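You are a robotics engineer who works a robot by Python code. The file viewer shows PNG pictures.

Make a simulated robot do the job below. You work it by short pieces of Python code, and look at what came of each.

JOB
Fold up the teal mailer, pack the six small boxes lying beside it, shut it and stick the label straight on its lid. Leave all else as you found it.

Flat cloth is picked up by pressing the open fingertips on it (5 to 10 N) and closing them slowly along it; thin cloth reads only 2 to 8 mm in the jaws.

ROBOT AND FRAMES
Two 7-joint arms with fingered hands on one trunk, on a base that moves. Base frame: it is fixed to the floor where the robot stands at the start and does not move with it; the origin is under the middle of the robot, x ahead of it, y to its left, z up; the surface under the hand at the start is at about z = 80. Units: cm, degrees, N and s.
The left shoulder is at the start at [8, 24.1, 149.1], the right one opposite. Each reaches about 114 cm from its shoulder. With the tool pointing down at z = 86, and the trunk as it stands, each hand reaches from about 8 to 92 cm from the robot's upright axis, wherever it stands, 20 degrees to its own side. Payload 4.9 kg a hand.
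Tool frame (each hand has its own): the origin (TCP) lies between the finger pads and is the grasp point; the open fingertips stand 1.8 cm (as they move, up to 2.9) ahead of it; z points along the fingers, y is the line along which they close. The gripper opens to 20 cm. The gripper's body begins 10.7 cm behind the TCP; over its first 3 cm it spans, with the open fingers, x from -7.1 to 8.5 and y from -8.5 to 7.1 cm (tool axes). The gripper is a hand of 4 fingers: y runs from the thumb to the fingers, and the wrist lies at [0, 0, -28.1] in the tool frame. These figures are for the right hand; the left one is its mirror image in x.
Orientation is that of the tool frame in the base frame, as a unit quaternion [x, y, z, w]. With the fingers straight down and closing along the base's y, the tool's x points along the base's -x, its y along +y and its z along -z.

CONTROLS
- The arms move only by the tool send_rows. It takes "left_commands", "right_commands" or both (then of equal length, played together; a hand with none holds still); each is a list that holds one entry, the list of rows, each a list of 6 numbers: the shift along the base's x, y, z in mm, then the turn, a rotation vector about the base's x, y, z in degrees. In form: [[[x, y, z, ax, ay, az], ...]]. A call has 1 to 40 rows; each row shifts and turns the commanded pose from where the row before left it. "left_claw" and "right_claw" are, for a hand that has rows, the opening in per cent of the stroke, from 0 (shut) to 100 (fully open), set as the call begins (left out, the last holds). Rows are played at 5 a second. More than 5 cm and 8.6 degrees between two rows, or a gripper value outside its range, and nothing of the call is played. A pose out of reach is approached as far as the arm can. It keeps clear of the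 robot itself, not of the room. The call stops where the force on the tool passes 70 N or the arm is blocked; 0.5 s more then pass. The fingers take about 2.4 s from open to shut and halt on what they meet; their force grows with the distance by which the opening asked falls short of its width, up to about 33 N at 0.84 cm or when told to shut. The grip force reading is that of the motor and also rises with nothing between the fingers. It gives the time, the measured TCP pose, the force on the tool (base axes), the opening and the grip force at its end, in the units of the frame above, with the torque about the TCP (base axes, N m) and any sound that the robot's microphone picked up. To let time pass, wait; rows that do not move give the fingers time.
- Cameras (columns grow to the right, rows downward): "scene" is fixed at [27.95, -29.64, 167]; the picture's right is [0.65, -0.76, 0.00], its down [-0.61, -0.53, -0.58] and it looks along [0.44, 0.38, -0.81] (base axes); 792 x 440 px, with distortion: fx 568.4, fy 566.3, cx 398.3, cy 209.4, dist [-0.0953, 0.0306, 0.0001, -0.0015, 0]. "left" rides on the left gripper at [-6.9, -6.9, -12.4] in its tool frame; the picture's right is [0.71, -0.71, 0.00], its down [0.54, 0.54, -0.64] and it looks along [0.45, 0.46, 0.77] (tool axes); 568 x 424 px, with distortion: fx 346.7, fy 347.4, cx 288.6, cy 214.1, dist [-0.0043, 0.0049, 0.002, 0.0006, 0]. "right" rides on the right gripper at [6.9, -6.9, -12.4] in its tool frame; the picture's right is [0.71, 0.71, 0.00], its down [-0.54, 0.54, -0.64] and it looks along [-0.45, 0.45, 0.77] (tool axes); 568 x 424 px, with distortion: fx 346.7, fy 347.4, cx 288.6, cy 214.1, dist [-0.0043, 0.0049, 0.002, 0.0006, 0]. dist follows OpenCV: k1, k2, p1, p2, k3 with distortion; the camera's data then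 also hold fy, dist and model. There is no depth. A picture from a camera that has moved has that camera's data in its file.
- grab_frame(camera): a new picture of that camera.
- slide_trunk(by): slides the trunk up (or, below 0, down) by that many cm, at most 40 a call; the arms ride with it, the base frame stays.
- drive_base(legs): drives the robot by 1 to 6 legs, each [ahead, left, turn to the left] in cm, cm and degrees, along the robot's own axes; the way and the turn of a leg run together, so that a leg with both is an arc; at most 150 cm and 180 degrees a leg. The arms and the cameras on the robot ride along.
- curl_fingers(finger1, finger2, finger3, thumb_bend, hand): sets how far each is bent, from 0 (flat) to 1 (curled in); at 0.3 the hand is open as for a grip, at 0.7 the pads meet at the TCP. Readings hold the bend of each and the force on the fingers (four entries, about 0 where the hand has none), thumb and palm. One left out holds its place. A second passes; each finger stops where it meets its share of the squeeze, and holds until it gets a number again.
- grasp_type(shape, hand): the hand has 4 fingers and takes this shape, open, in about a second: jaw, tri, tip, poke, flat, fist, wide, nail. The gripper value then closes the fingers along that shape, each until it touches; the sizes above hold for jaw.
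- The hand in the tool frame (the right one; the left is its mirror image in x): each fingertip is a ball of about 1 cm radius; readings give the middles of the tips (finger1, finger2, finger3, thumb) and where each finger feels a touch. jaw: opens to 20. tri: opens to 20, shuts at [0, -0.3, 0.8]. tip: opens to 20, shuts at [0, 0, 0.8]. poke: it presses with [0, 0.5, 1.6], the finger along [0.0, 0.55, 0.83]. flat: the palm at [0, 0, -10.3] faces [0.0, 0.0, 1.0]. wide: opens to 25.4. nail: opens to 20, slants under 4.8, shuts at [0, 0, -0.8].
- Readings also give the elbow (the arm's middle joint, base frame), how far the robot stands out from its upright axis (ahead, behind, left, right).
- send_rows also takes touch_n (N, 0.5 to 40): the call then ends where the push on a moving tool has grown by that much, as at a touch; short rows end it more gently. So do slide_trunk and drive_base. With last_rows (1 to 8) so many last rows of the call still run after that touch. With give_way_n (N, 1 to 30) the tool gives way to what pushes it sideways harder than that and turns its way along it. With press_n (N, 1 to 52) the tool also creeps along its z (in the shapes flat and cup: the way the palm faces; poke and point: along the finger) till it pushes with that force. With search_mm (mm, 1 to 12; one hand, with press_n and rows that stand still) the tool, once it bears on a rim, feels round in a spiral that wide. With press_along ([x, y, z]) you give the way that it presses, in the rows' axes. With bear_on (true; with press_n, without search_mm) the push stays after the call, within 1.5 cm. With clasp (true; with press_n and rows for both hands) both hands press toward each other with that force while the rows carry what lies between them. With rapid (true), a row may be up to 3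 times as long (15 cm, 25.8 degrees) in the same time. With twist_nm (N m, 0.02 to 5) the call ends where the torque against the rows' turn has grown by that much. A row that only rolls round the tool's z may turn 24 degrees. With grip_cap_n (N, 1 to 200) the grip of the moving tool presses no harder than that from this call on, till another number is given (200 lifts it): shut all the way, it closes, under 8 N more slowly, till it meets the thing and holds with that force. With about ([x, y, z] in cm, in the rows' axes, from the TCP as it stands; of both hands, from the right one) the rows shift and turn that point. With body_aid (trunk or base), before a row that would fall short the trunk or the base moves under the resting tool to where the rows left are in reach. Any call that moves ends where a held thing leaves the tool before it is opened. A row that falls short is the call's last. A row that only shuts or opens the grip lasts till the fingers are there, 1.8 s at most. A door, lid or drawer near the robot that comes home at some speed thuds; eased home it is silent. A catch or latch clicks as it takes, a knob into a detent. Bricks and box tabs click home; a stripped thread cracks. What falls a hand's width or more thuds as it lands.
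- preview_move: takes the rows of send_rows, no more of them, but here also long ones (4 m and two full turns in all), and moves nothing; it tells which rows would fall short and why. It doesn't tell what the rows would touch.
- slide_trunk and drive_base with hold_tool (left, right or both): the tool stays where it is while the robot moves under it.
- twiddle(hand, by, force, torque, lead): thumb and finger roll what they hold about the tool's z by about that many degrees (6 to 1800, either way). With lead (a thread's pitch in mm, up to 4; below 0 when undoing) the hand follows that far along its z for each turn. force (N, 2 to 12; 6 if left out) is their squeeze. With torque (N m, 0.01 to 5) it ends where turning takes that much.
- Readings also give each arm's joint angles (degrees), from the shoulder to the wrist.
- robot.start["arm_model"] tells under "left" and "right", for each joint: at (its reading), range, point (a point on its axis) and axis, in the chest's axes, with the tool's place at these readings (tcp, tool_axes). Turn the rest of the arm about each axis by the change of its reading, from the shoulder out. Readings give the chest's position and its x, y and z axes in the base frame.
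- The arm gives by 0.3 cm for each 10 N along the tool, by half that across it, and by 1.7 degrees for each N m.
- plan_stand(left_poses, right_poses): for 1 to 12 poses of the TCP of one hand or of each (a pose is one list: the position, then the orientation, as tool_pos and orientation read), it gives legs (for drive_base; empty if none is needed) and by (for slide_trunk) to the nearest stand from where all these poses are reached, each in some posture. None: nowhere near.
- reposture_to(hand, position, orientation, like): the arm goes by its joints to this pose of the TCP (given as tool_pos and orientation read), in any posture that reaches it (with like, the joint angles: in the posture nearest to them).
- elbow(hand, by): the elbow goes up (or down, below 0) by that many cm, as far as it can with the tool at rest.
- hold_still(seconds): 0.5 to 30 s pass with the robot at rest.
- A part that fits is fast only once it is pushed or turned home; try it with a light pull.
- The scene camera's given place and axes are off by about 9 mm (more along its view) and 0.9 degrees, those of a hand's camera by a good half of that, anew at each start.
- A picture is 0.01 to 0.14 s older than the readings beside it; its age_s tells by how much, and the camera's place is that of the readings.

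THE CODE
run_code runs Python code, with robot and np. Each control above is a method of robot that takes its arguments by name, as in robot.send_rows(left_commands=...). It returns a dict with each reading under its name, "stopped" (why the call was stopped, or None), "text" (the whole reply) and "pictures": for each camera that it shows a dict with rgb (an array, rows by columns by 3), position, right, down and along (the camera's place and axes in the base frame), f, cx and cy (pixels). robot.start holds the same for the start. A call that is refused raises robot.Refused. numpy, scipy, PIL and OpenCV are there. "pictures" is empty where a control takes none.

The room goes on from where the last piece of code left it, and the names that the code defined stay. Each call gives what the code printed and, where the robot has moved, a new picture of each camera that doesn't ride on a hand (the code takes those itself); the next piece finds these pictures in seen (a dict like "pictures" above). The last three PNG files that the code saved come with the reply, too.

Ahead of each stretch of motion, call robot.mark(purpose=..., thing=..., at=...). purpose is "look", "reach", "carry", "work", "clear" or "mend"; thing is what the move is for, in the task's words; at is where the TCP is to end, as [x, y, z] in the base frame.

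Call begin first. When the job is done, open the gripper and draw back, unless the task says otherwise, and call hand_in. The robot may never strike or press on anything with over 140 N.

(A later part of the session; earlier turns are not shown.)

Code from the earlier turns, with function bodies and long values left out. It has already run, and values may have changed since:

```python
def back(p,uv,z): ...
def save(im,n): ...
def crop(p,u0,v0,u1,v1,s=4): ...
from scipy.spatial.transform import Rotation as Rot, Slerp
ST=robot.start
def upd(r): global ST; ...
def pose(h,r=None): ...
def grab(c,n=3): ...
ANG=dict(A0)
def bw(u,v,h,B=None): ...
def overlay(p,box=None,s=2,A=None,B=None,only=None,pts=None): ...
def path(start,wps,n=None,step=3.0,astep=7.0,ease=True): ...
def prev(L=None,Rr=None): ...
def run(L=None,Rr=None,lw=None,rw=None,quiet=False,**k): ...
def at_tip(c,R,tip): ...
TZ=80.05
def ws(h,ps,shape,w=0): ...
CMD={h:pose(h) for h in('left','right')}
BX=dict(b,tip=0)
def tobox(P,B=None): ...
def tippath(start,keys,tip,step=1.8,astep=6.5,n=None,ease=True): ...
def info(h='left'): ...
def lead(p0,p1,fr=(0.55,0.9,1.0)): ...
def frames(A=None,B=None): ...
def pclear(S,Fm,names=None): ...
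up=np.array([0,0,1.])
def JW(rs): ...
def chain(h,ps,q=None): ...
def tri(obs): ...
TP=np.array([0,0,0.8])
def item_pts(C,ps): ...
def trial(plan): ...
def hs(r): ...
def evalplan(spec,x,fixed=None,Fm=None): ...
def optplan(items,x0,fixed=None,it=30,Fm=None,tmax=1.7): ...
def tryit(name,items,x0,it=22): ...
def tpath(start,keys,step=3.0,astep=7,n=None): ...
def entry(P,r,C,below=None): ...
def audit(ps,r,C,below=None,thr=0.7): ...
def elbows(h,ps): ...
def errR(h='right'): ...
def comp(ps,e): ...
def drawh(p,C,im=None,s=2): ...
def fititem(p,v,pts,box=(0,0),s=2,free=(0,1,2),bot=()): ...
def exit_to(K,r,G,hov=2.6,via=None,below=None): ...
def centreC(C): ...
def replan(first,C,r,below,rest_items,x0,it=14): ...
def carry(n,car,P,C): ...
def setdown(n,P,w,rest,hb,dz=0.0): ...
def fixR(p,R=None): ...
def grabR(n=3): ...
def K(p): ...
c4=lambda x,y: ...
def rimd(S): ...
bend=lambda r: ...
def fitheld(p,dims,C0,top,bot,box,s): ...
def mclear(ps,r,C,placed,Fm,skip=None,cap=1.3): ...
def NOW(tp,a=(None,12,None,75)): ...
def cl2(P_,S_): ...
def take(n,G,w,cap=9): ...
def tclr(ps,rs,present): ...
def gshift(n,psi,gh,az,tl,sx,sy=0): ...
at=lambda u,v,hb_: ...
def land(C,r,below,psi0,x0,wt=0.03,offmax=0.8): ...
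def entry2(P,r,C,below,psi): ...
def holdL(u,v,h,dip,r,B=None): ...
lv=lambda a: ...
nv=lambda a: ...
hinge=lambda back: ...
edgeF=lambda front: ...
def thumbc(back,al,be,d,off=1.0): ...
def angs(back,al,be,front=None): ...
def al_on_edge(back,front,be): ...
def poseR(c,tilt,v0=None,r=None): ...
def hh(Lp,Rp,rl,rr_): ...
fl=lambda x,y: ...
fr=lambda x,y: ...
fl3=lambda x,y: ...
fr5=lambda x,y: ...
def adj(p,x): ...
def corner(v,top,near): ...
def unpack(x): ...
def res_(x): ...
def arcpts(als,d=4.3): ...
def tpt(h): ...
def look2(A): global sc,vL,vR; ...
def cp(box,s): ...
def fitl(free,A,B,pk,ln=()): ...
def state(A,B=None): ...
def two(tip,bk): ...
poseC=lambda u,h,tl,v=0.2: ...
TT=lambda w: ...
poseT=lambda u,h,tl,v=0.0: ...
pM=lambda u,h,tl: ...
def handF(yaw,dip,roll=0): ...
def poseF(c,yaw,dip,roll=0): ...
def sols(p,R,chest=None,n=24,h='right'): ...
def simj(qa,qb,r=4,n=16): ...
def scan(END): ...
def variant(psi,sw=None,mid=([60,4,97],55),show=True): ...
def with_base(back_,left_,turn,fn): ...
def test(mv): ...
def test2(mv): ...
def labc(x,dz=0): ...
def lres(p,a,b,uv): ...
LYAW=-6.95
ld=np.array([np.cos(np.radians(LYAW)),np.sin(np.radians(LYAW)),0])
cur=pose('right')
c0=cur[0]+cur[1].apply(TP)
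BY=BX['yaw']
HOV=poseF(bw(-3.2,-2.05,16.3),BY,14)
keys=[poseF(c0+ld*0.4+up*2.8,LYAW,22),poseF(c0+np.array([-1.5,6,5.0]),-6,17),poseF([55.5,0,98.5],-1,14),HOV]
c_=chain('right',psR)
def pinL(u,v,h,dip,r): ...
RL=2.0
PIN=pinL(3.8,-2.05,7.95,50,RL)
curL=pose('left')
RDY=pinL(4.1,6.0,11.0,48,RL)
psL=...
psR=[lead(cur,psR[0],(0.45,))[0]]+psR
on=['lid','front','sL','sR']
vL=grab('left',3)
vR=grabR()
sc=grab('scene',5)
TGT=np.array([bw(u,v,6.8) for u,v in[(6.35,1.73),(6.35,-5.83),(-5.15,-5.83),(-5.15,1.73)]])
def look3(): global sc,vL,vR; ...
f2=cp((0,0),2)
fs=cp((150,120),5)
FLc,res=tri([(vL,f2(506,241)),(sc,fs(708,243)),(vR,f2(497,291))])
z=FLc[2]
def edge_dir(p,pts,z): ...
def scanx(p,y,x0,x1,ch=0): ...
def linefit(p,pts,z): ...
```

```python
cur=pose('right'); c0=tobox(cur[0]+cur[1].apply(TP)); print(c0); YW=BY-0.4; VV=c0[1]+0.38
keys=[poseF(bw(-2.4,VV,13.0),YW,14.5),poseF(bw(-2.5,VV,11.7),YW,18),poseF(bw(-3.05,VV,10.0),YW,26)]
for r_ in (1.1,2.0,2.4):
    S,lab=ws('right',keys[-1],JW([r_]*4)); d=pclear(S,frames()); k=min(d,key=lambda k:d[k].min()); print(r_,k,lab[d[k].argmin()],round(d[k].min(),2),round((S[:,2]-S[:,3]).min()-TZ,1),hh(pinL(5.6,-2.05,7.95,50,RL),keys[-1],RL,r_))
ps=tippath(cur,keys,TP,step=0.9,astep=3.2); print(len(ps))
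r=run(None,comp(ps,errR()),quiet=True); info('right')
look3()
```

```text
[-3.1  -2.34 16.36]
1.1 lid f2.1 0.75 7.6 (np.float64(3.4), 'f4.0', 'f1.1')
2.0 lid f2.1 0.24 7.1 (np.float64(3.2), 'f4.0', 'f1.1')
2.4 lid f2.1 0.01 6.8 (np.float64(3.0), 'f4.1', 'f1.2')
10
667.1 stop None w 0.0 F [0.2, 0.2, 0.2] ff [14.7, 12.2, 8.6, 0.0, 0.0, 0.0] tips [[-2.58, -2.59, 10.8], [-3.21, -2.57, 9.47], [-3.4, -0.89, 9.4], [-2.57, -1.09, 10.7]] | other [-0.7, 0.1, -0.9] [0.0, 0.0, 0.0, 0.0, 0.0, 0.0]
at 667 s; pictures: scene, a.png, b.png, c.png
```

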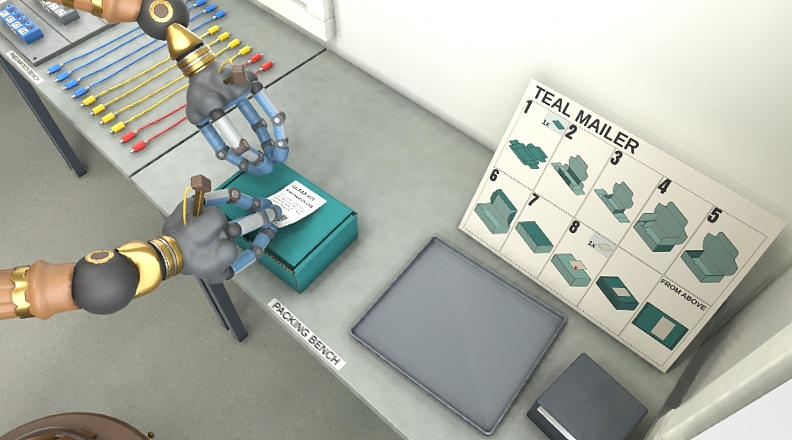

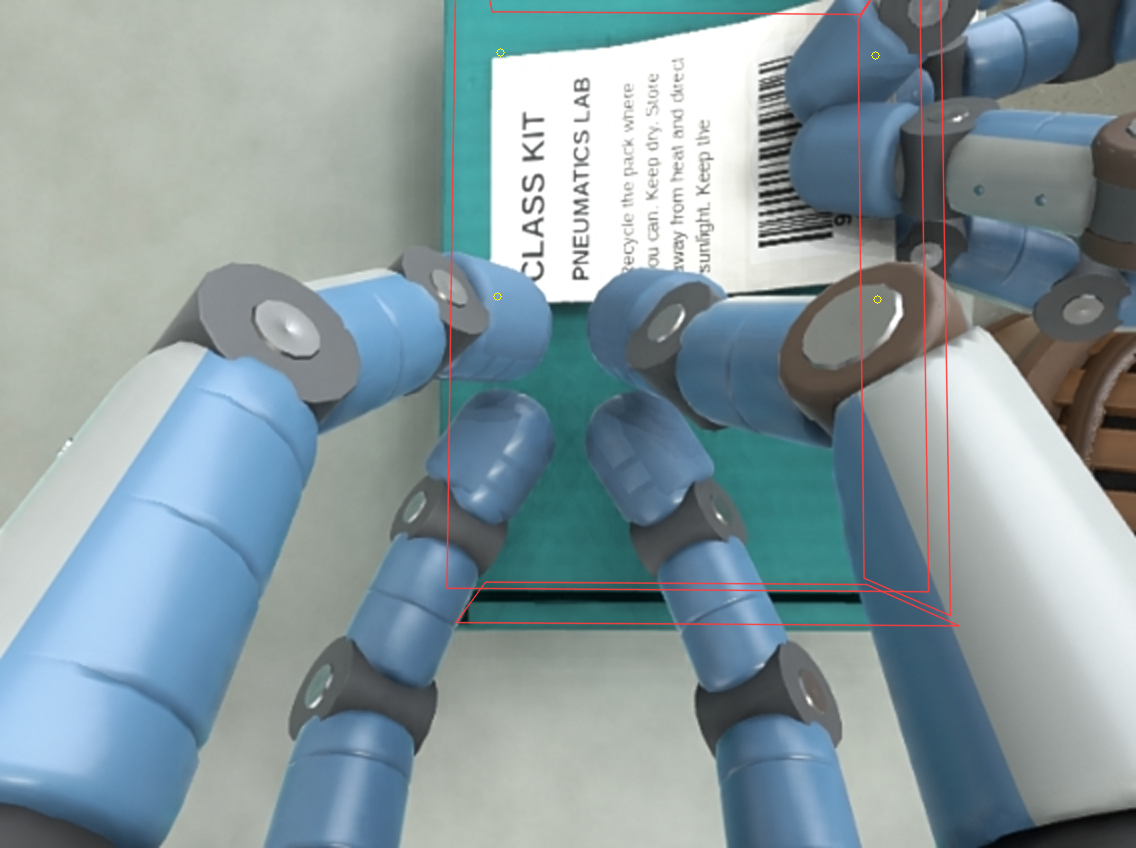

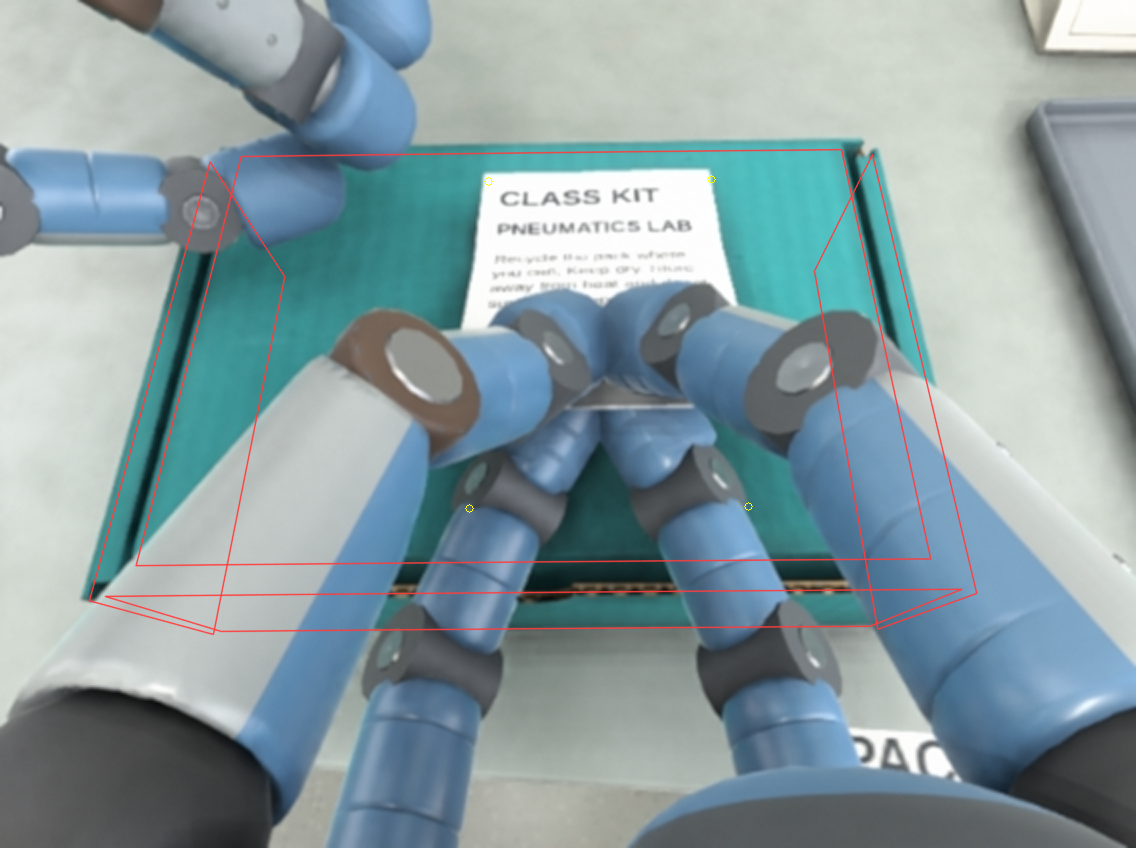

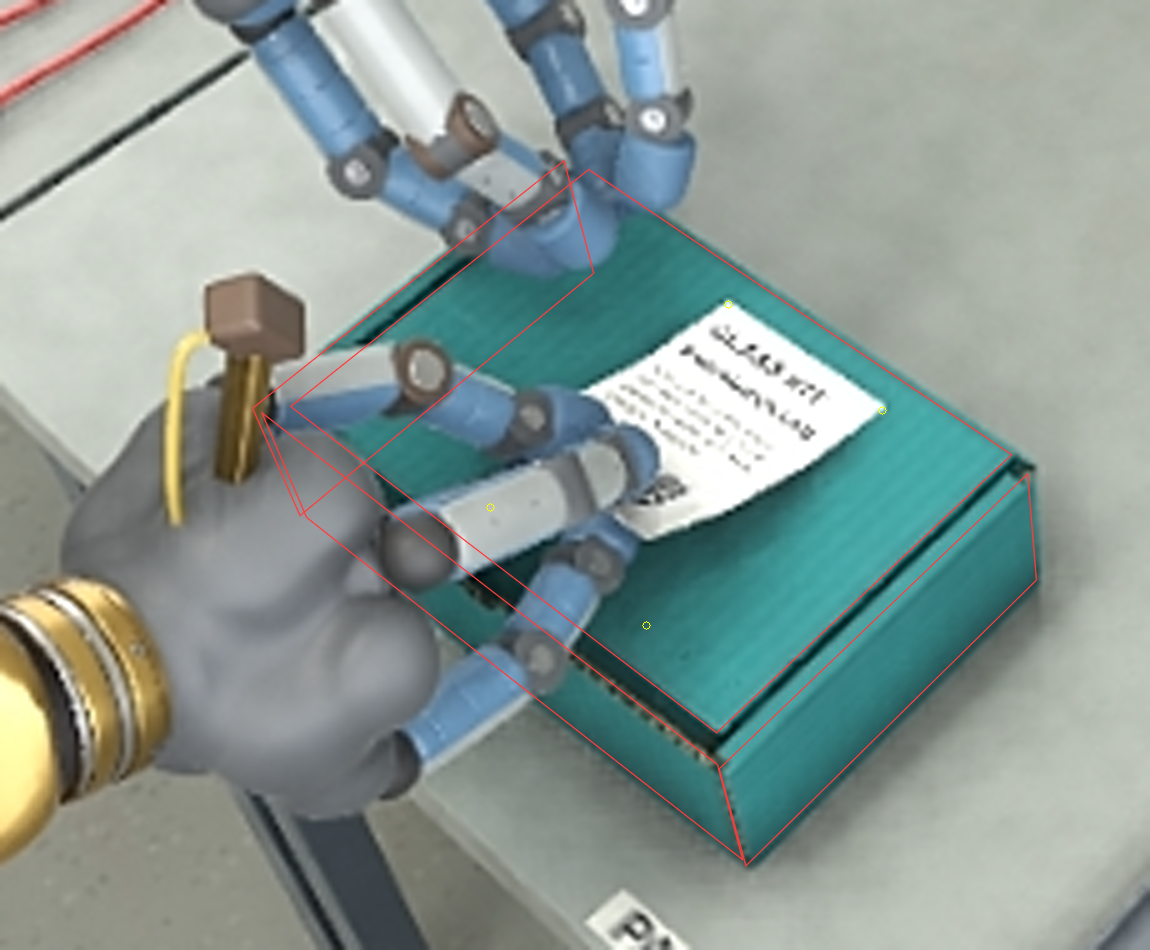

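```python
print('L label far edge',linefit(vL,[scanx(vL,y,238,254) for y in range(34,124,6)],TZ+6.8),'lid',linefit(vL,[scanx(vL,y,214,230) for y in range(4,120,6)],TZ+6.7))
PIN=pinL(5.7,-1.7,8.25,50,RL); curL=pose('left'); TL=np.array([RL/2,RL/2,0.8])
psL=tippath(curL,[pinL(5.5,0.2,10.0,49.5,RL),pinL(5.7,-1.6,9.0,50,RL),PIN],TL,step=1.8,astep=5)
robot.mark(purpose='work',thing='label (press its far end on the lid)',at=[round(float(x),1) for x in PIN[0]])
r=run(comp(psL,errR('left')),None,quiet=True); info('left')
r=upd(robot.send_rows(left_commands=[[[0]*6]*5],press_n=7,press_along=[0,0,-1],bear_on=True)); CMD['left']=pose('left'); info('left'); print(tpt('left'))
look3()
```

```text
L label far edge (array([ 6.61, -2.69,  6.8 ]), np.float64(0.45), np.float64(0.005)) lid (array([ 8.13, -3.67,  6.7 ]), np.float64(0.1), np.float64(0.009))
669.4 stop None w 1.95 F [0.2, 0.1, -1.1] ff [0.0, 0.1, 0.0, 0.1, 0.0, 0.0] tips [[7.0, -3.81, 10.19], [6.93, -1.73, 8.3], [4.32, -1.73, 8.29], [4.2, -3.85, 10.05]] | other [0.6, -0.7, 0.7] [14.5, 12.1, 8.5, 0.1, 0.0, 0.1]
670.9 stop None w 1.96 F [-0.7, 0.6, 6.2] ff [0.0, 1.8, 4.5, 0.0, 0.0, 0.0] tips [[7.17, -3.66, 9.69], [7.14, -1.65, 7.92], [4.37, -1.7, 8.03], [4.37, -3.69, 9.55]] | other [0.2, -0.6, 0.2] [13.9, 12.1, 8.0, 0.0, 0.1, 0.0]
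[None, [7.27, -1.35, 6.86], [4.35, -1.4, 6.97], None]
at 671 s; pictures: scene, a.png, b.png, c.png
```

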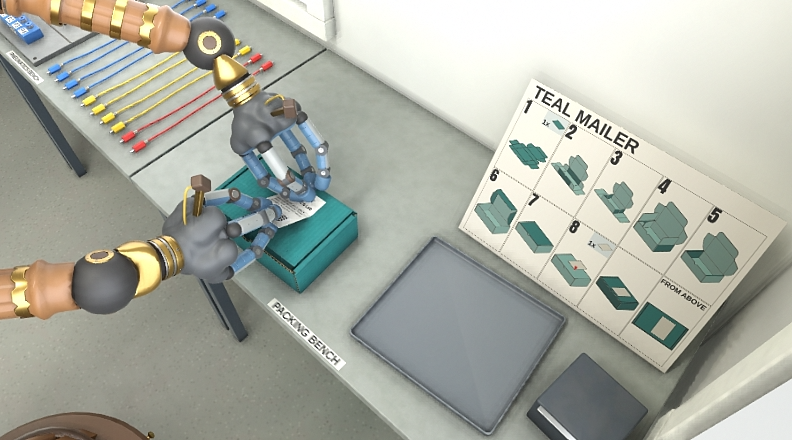

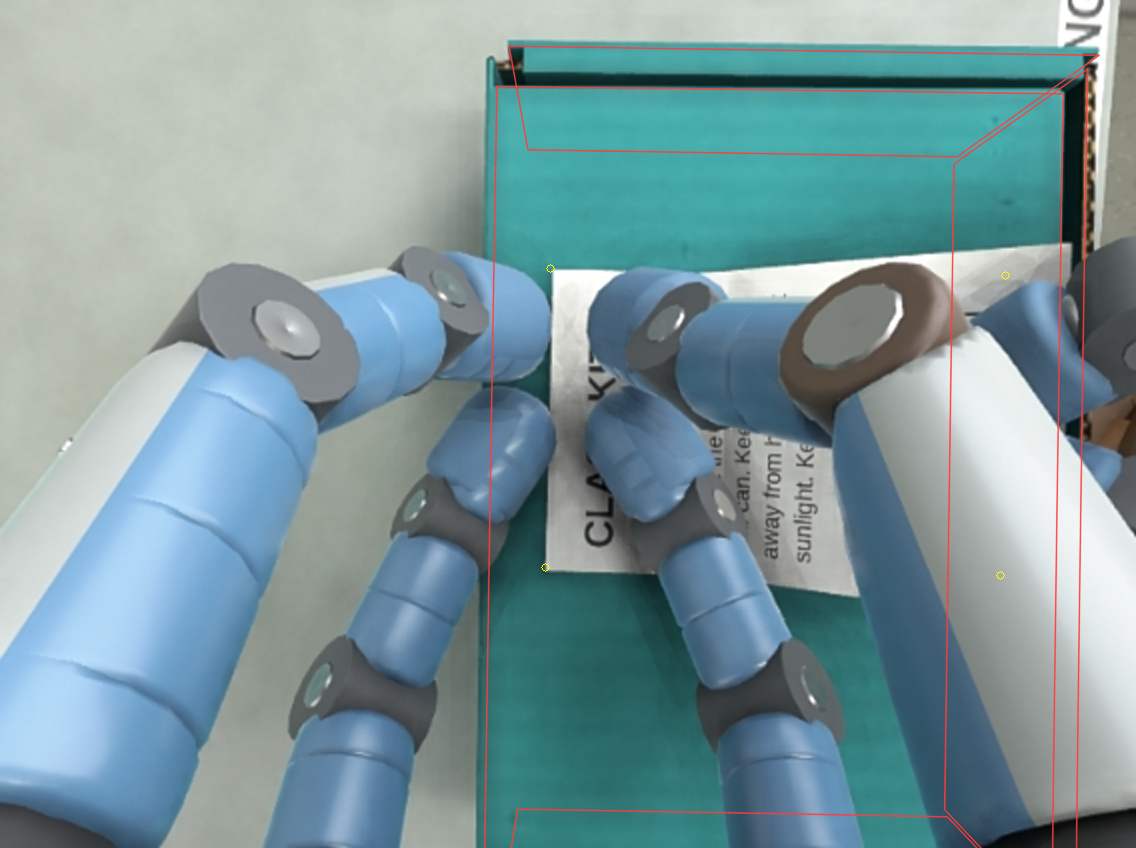

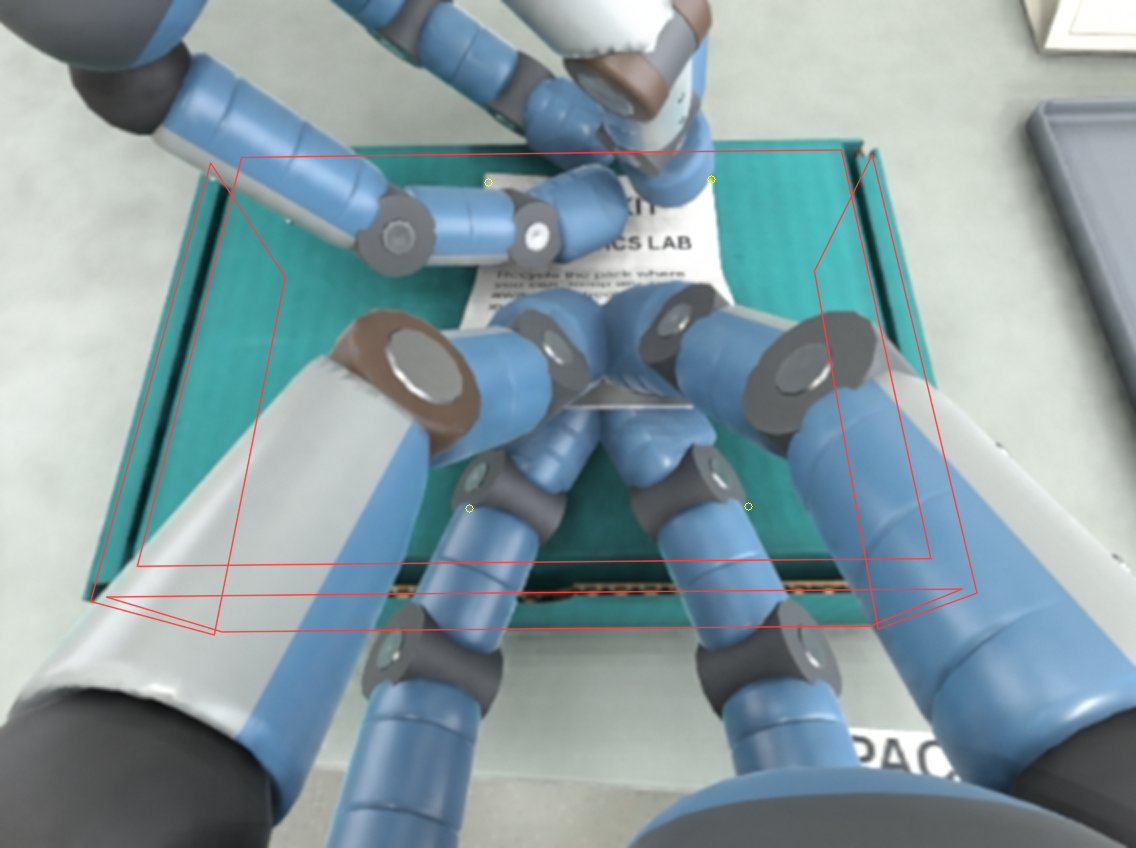

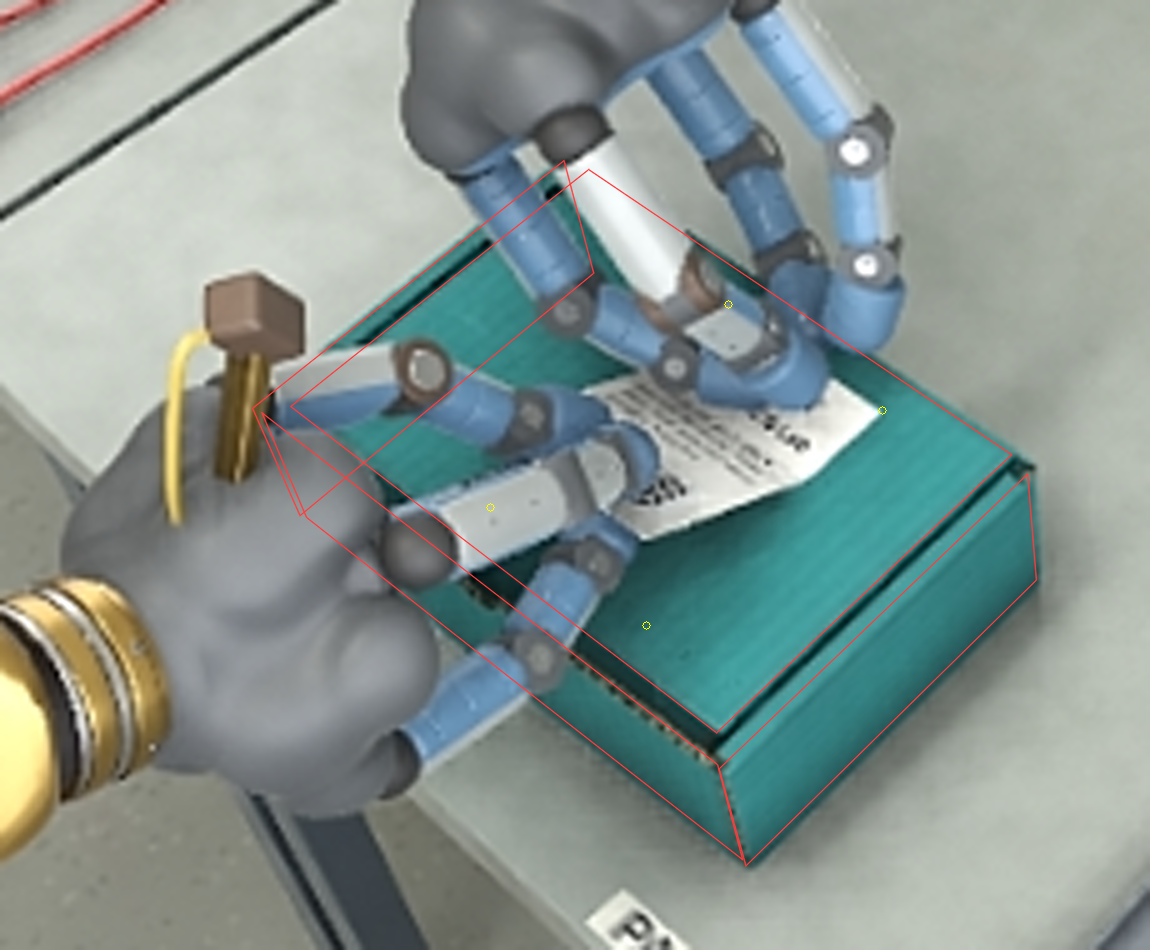

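```python
look3()
print(info('left')); print(info('right'))
```

```text
670.9 stop None w 1.96 F [-0.7, 0.6, 6.2] ff [0.0, 1.8, 4.5, 0.0, 0.0, 0.0] tips [[7.17, -3.66, 9.69], [7.14, -1.65, 7.92], [4.37, -1.7, 8.03], [4.37, -3.69, 9.55]] | other [0.2, -0.6, 0.2] [13.9, 12.1, 8.0, 0.0, 0.1, 0.0]
None
670.9 stop None w 0.0 F [0.2, -0.6, 0.2] ff [13.9, 12.1, 8.0, 0.0, 0.1, 0.0] tips [[-2.58, -2.59, 10.82], [-3.22, -2.56, 9.48], [-3.4, -0.88, 9.42], [-2.57, -1.08, 10.72]] | other [-0.7, 0.6, 6.2] [0.0, 1.8, 4.5, 0.0, 0.0, 0.0]
None
at 671 s; pictures: a.png, b.png, c.png
```

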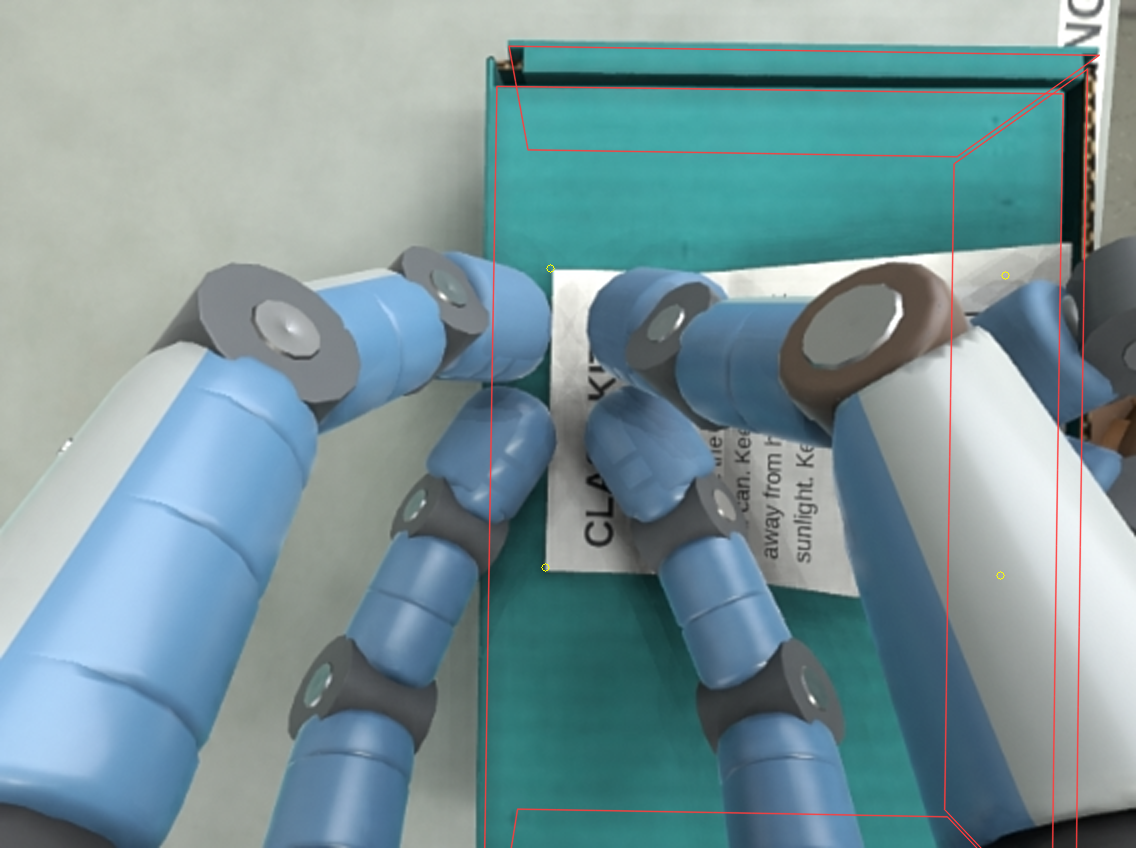

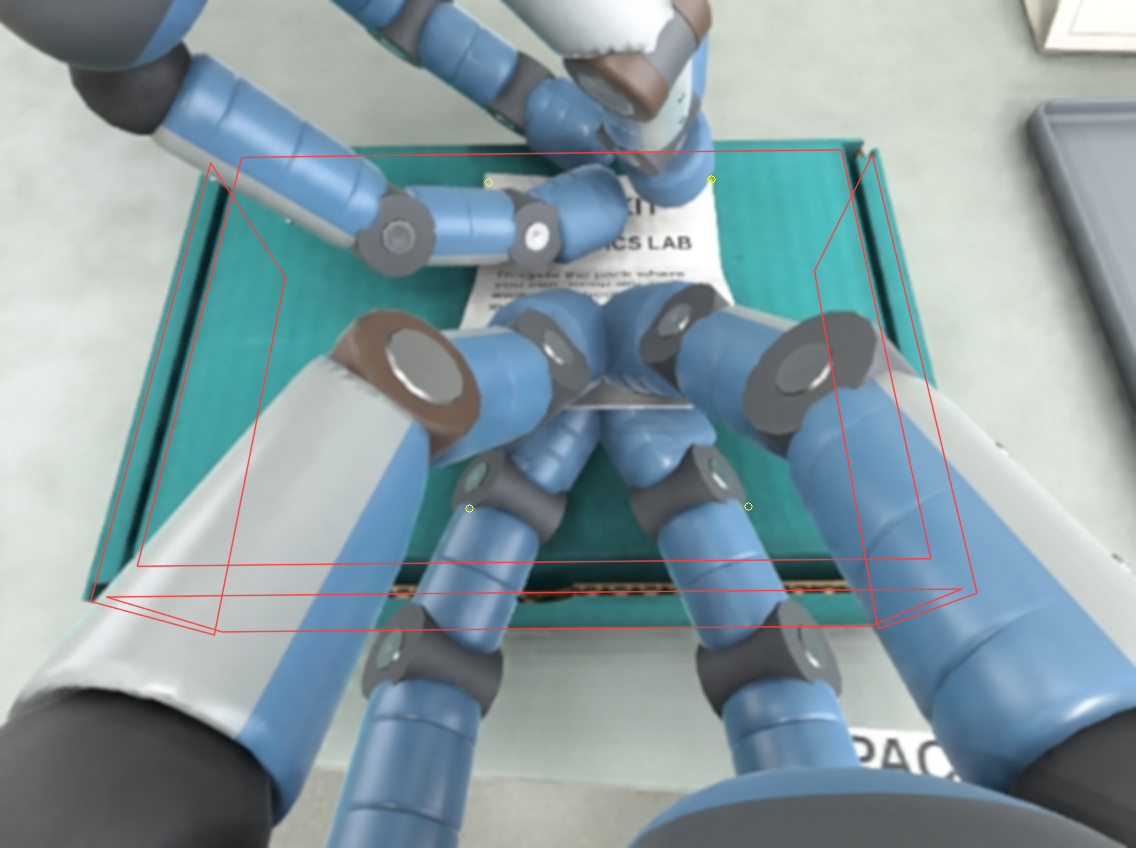

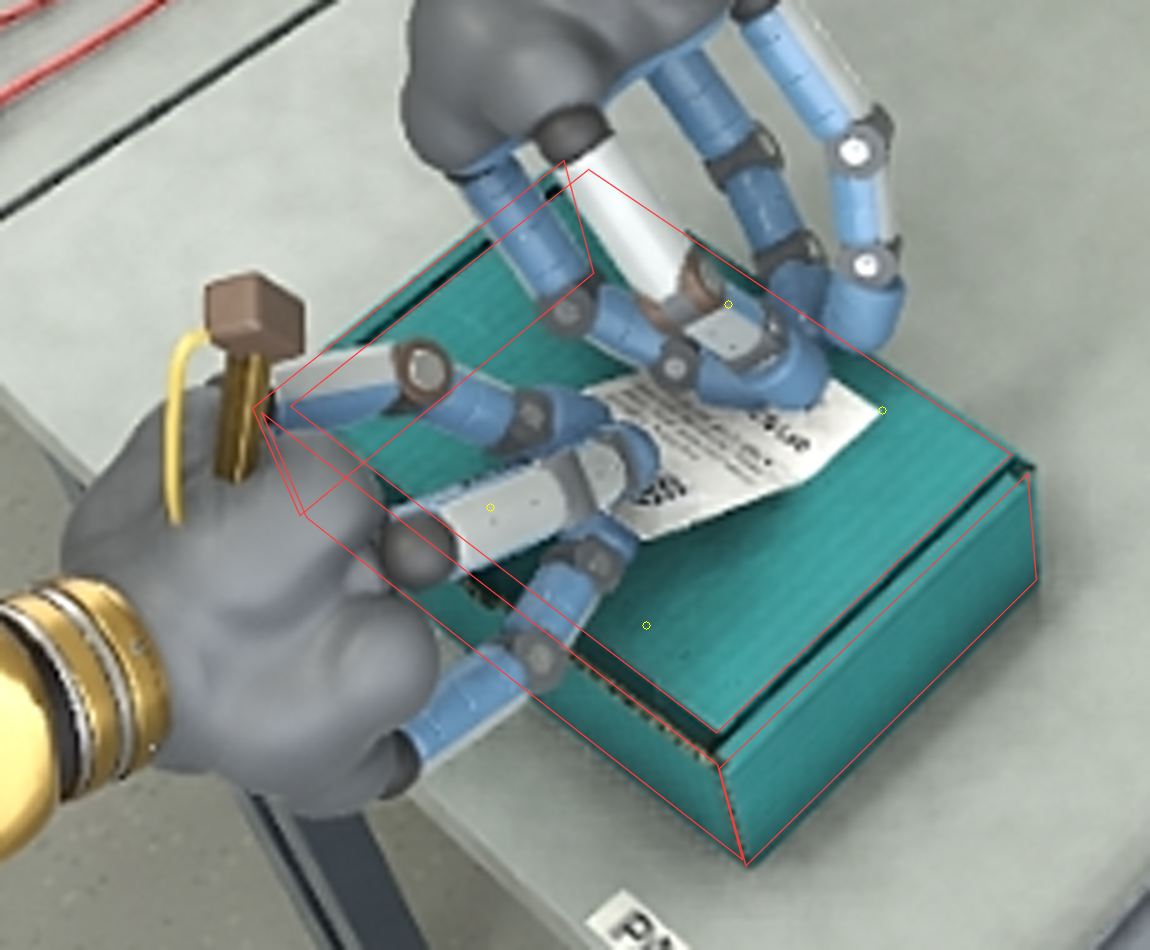

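```python
p0,R0=CMD['right']
print(tobox(p0), tobox(pose('right')[0]))
du=bw(1,0,0)-bw(0,0,0); dv=bw(0,1,0)-bw(0,0,0); dz=np.array([0,0,1.])
Rr=[(p0+dz*0.15,R0),(p0+dz*0.25,R0)]+path((p0+dz*0.25,R0),[(p0-du*3+dz*0.7,R0),(p0-du*5.5+dz*1.8,R0)],n=6)
prev(None,Rr)
robot.mark(purpose='clear',thing='label',at=list(map(float,Rr[-1][0])))
r=run(None,Rr,rw=1.5,quiet=True); print(r['text'][:300]); info('right'); info('left')
look3()
```

```text
[-3.87 -1.67 10.29] [-3.71 -1.78 10.54]
every row is in reach
right fingertips at the last pose, as now bent (base frame): [[50.7, 21.3, 92.5], [50.1, 21.3, 91.2], [49.9, 22.9, 91.1], [50.6, 22.8, 92.5]]
clock: 673.0
left_tool_pos: [64.5, 22.21, 89.31]
left_orientation: [0.335, 0.878, -0.313, 0.139]
left_wrist_force: [-2.5, -2.0, 7.3]
left_still pressing with: 7
left_wrist_torque: [0.03, 0.18, 0.06]
left_grip_width: 1.98
left_grasp_force: 0.0
left_shape: jaw
left_bend: [0.66, 0.66, 0.66, 0.66]
left_
673.0 stop None w 1.51 F [0.2, 0.2, -0.3] ff [0.0, 0.5, 0.0, 0.0, 0.1, 0.0] tips [[-8.23, -3.05, 13.13], [-9.27, -2.96, 10.96], [-9.29, -0.58, 10.89], [-8.29, -0.53, 13.06]] | other [-2.5, -2.0, 7.3] [0.1, 0.0, 7.1, 0.0, 0.0, 0.1]
673.0 stop None w 1.98 F [-2.5, -2.0, 7.3] ff [0.1, 0.0, 7.1, 0.0, 0.0, 0.1] tips [[6.94, -3.86, 9.64], [6.93, -1.74, 7.6], [4.07, -1.77, 7.78], [4.14, -3.89, 9.52]] | other [0.2, 0.2, -0.3] [0.0, 0.5, 0.0, 0.0, 0.1, 0.0]
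at 673 s; pictures: scene, a.png, b.png, c.png
```

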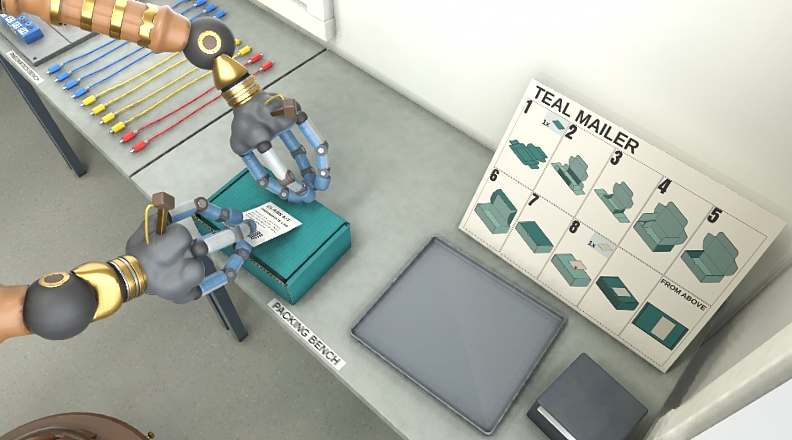

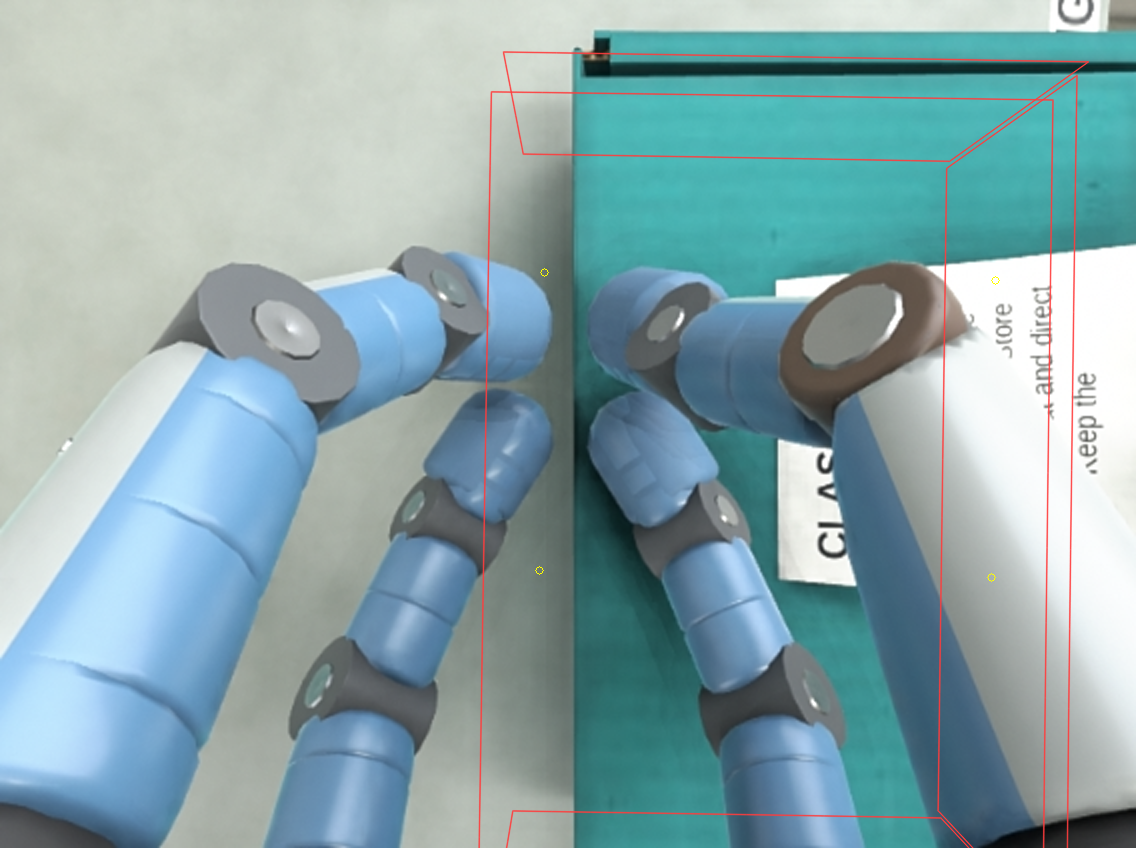

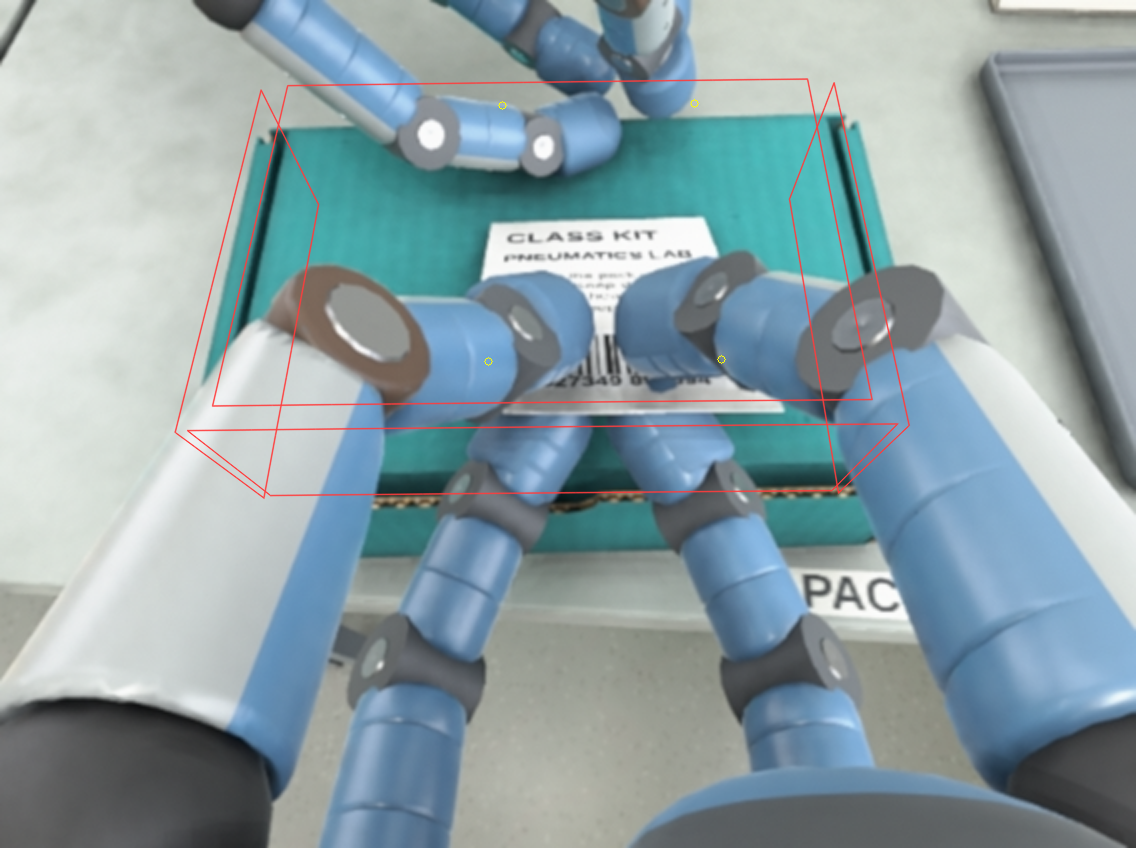

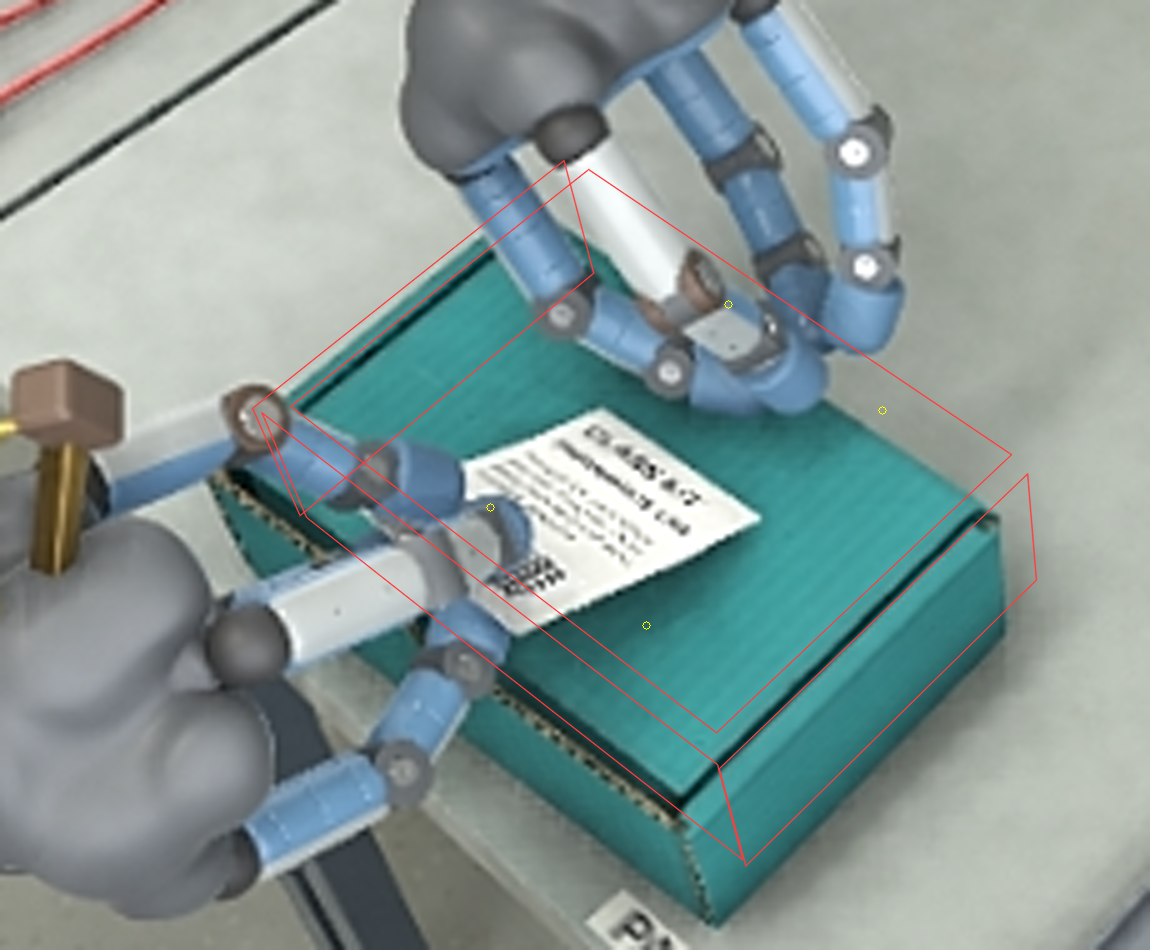

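```python
print(r['text'])
save(crop(vR,150,90,430,250,5),'a.png'); save(crop(sc,215,180,330,265,10),'b.png'); save(crop(vL,270,100,568,330,4),'c.png')
```

```text
clock: 673.0
left_tool_pos: [64.5, 22.21, 89.31]
left_orientation: [0.335, 0.878, -0.313, 0.139]
left_wrist_force: [-2.5, -2.0, 7.3]
left_still pressing with: 7
left_wrist_torque: [0.03, 0.18, 0.06]
left_grip_width: 1.98
left_grasp_force: 0.0
left_shape: jaw
left_bend: [0.66, 0.66, 0.66, 0.66]
left_finger forces: [0.1, 0.0, 7.1, 0.0, 0.0, 0.1]
left_fingertips: [[-1.99, -0.07, 0.72], [0.08, 2.01, 0.92], [2.02, -0.1, 0.79], [0.04, -2.0, 0.83]]
left_touch: [-, -, [2.74, 0.51, 1.31], -]
left_joint angles: [13.3, 64.9, -103.0, 51.2, 118.5, -41.2, 65.9]
left_elbow: [33.89, 62.89, 129.44]
right_tool_pos: [49.45, 21.99, 92.36]
right_orientation: [0.791, -0.307, 0.484, -0.213]
right_wrist_force: [0.2, 0.2, -0.3]
right_wrist_torque: [0.02, -0.02, -0.02]
right_grip_width: 1.51
right_grasp_force: 0.0
right_shape: jaw
right_bend: [0.67, 0.68, 0.67, 0.67]
right_finger forces: [0.0, 0.5, 0.0, 0.0, 0.1, 0.0]
right_fingertips: [[1.82, 0.0, 0.76], [0.05, 1.64, 0.78], [-1.68, 0.01, 0.78], [-0.03, -1.71, 0.72]]
right_touch: [-, [0.71, 1.0, 0.83], -, -]
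right_joint angles: [76.7, -47.5, -46.8, 112.2, 29.1, -36.1, 60.6]
right_elbow: [-10.29, 40.62, 116.83]
right joints allow a turn about the tool's z of: [140.0, -10.0]
trunk travel left (down, up): [-50.9, 33.1]
robot x, y, heading: [-14.38, 33.58, 0.0]
stands out: [85.6, 30.0, 37.8, 34.3]
chest position: [-13.79, 33.76, 149.28]
chest axes: [[1.0, -0.0018, -0.003], [0.0018, 1.0, -0.0009], [0.003, 0.0009, 1.0]]
stops so far: 1
at 673 s; pictures: a.png, b.png, c.png
```

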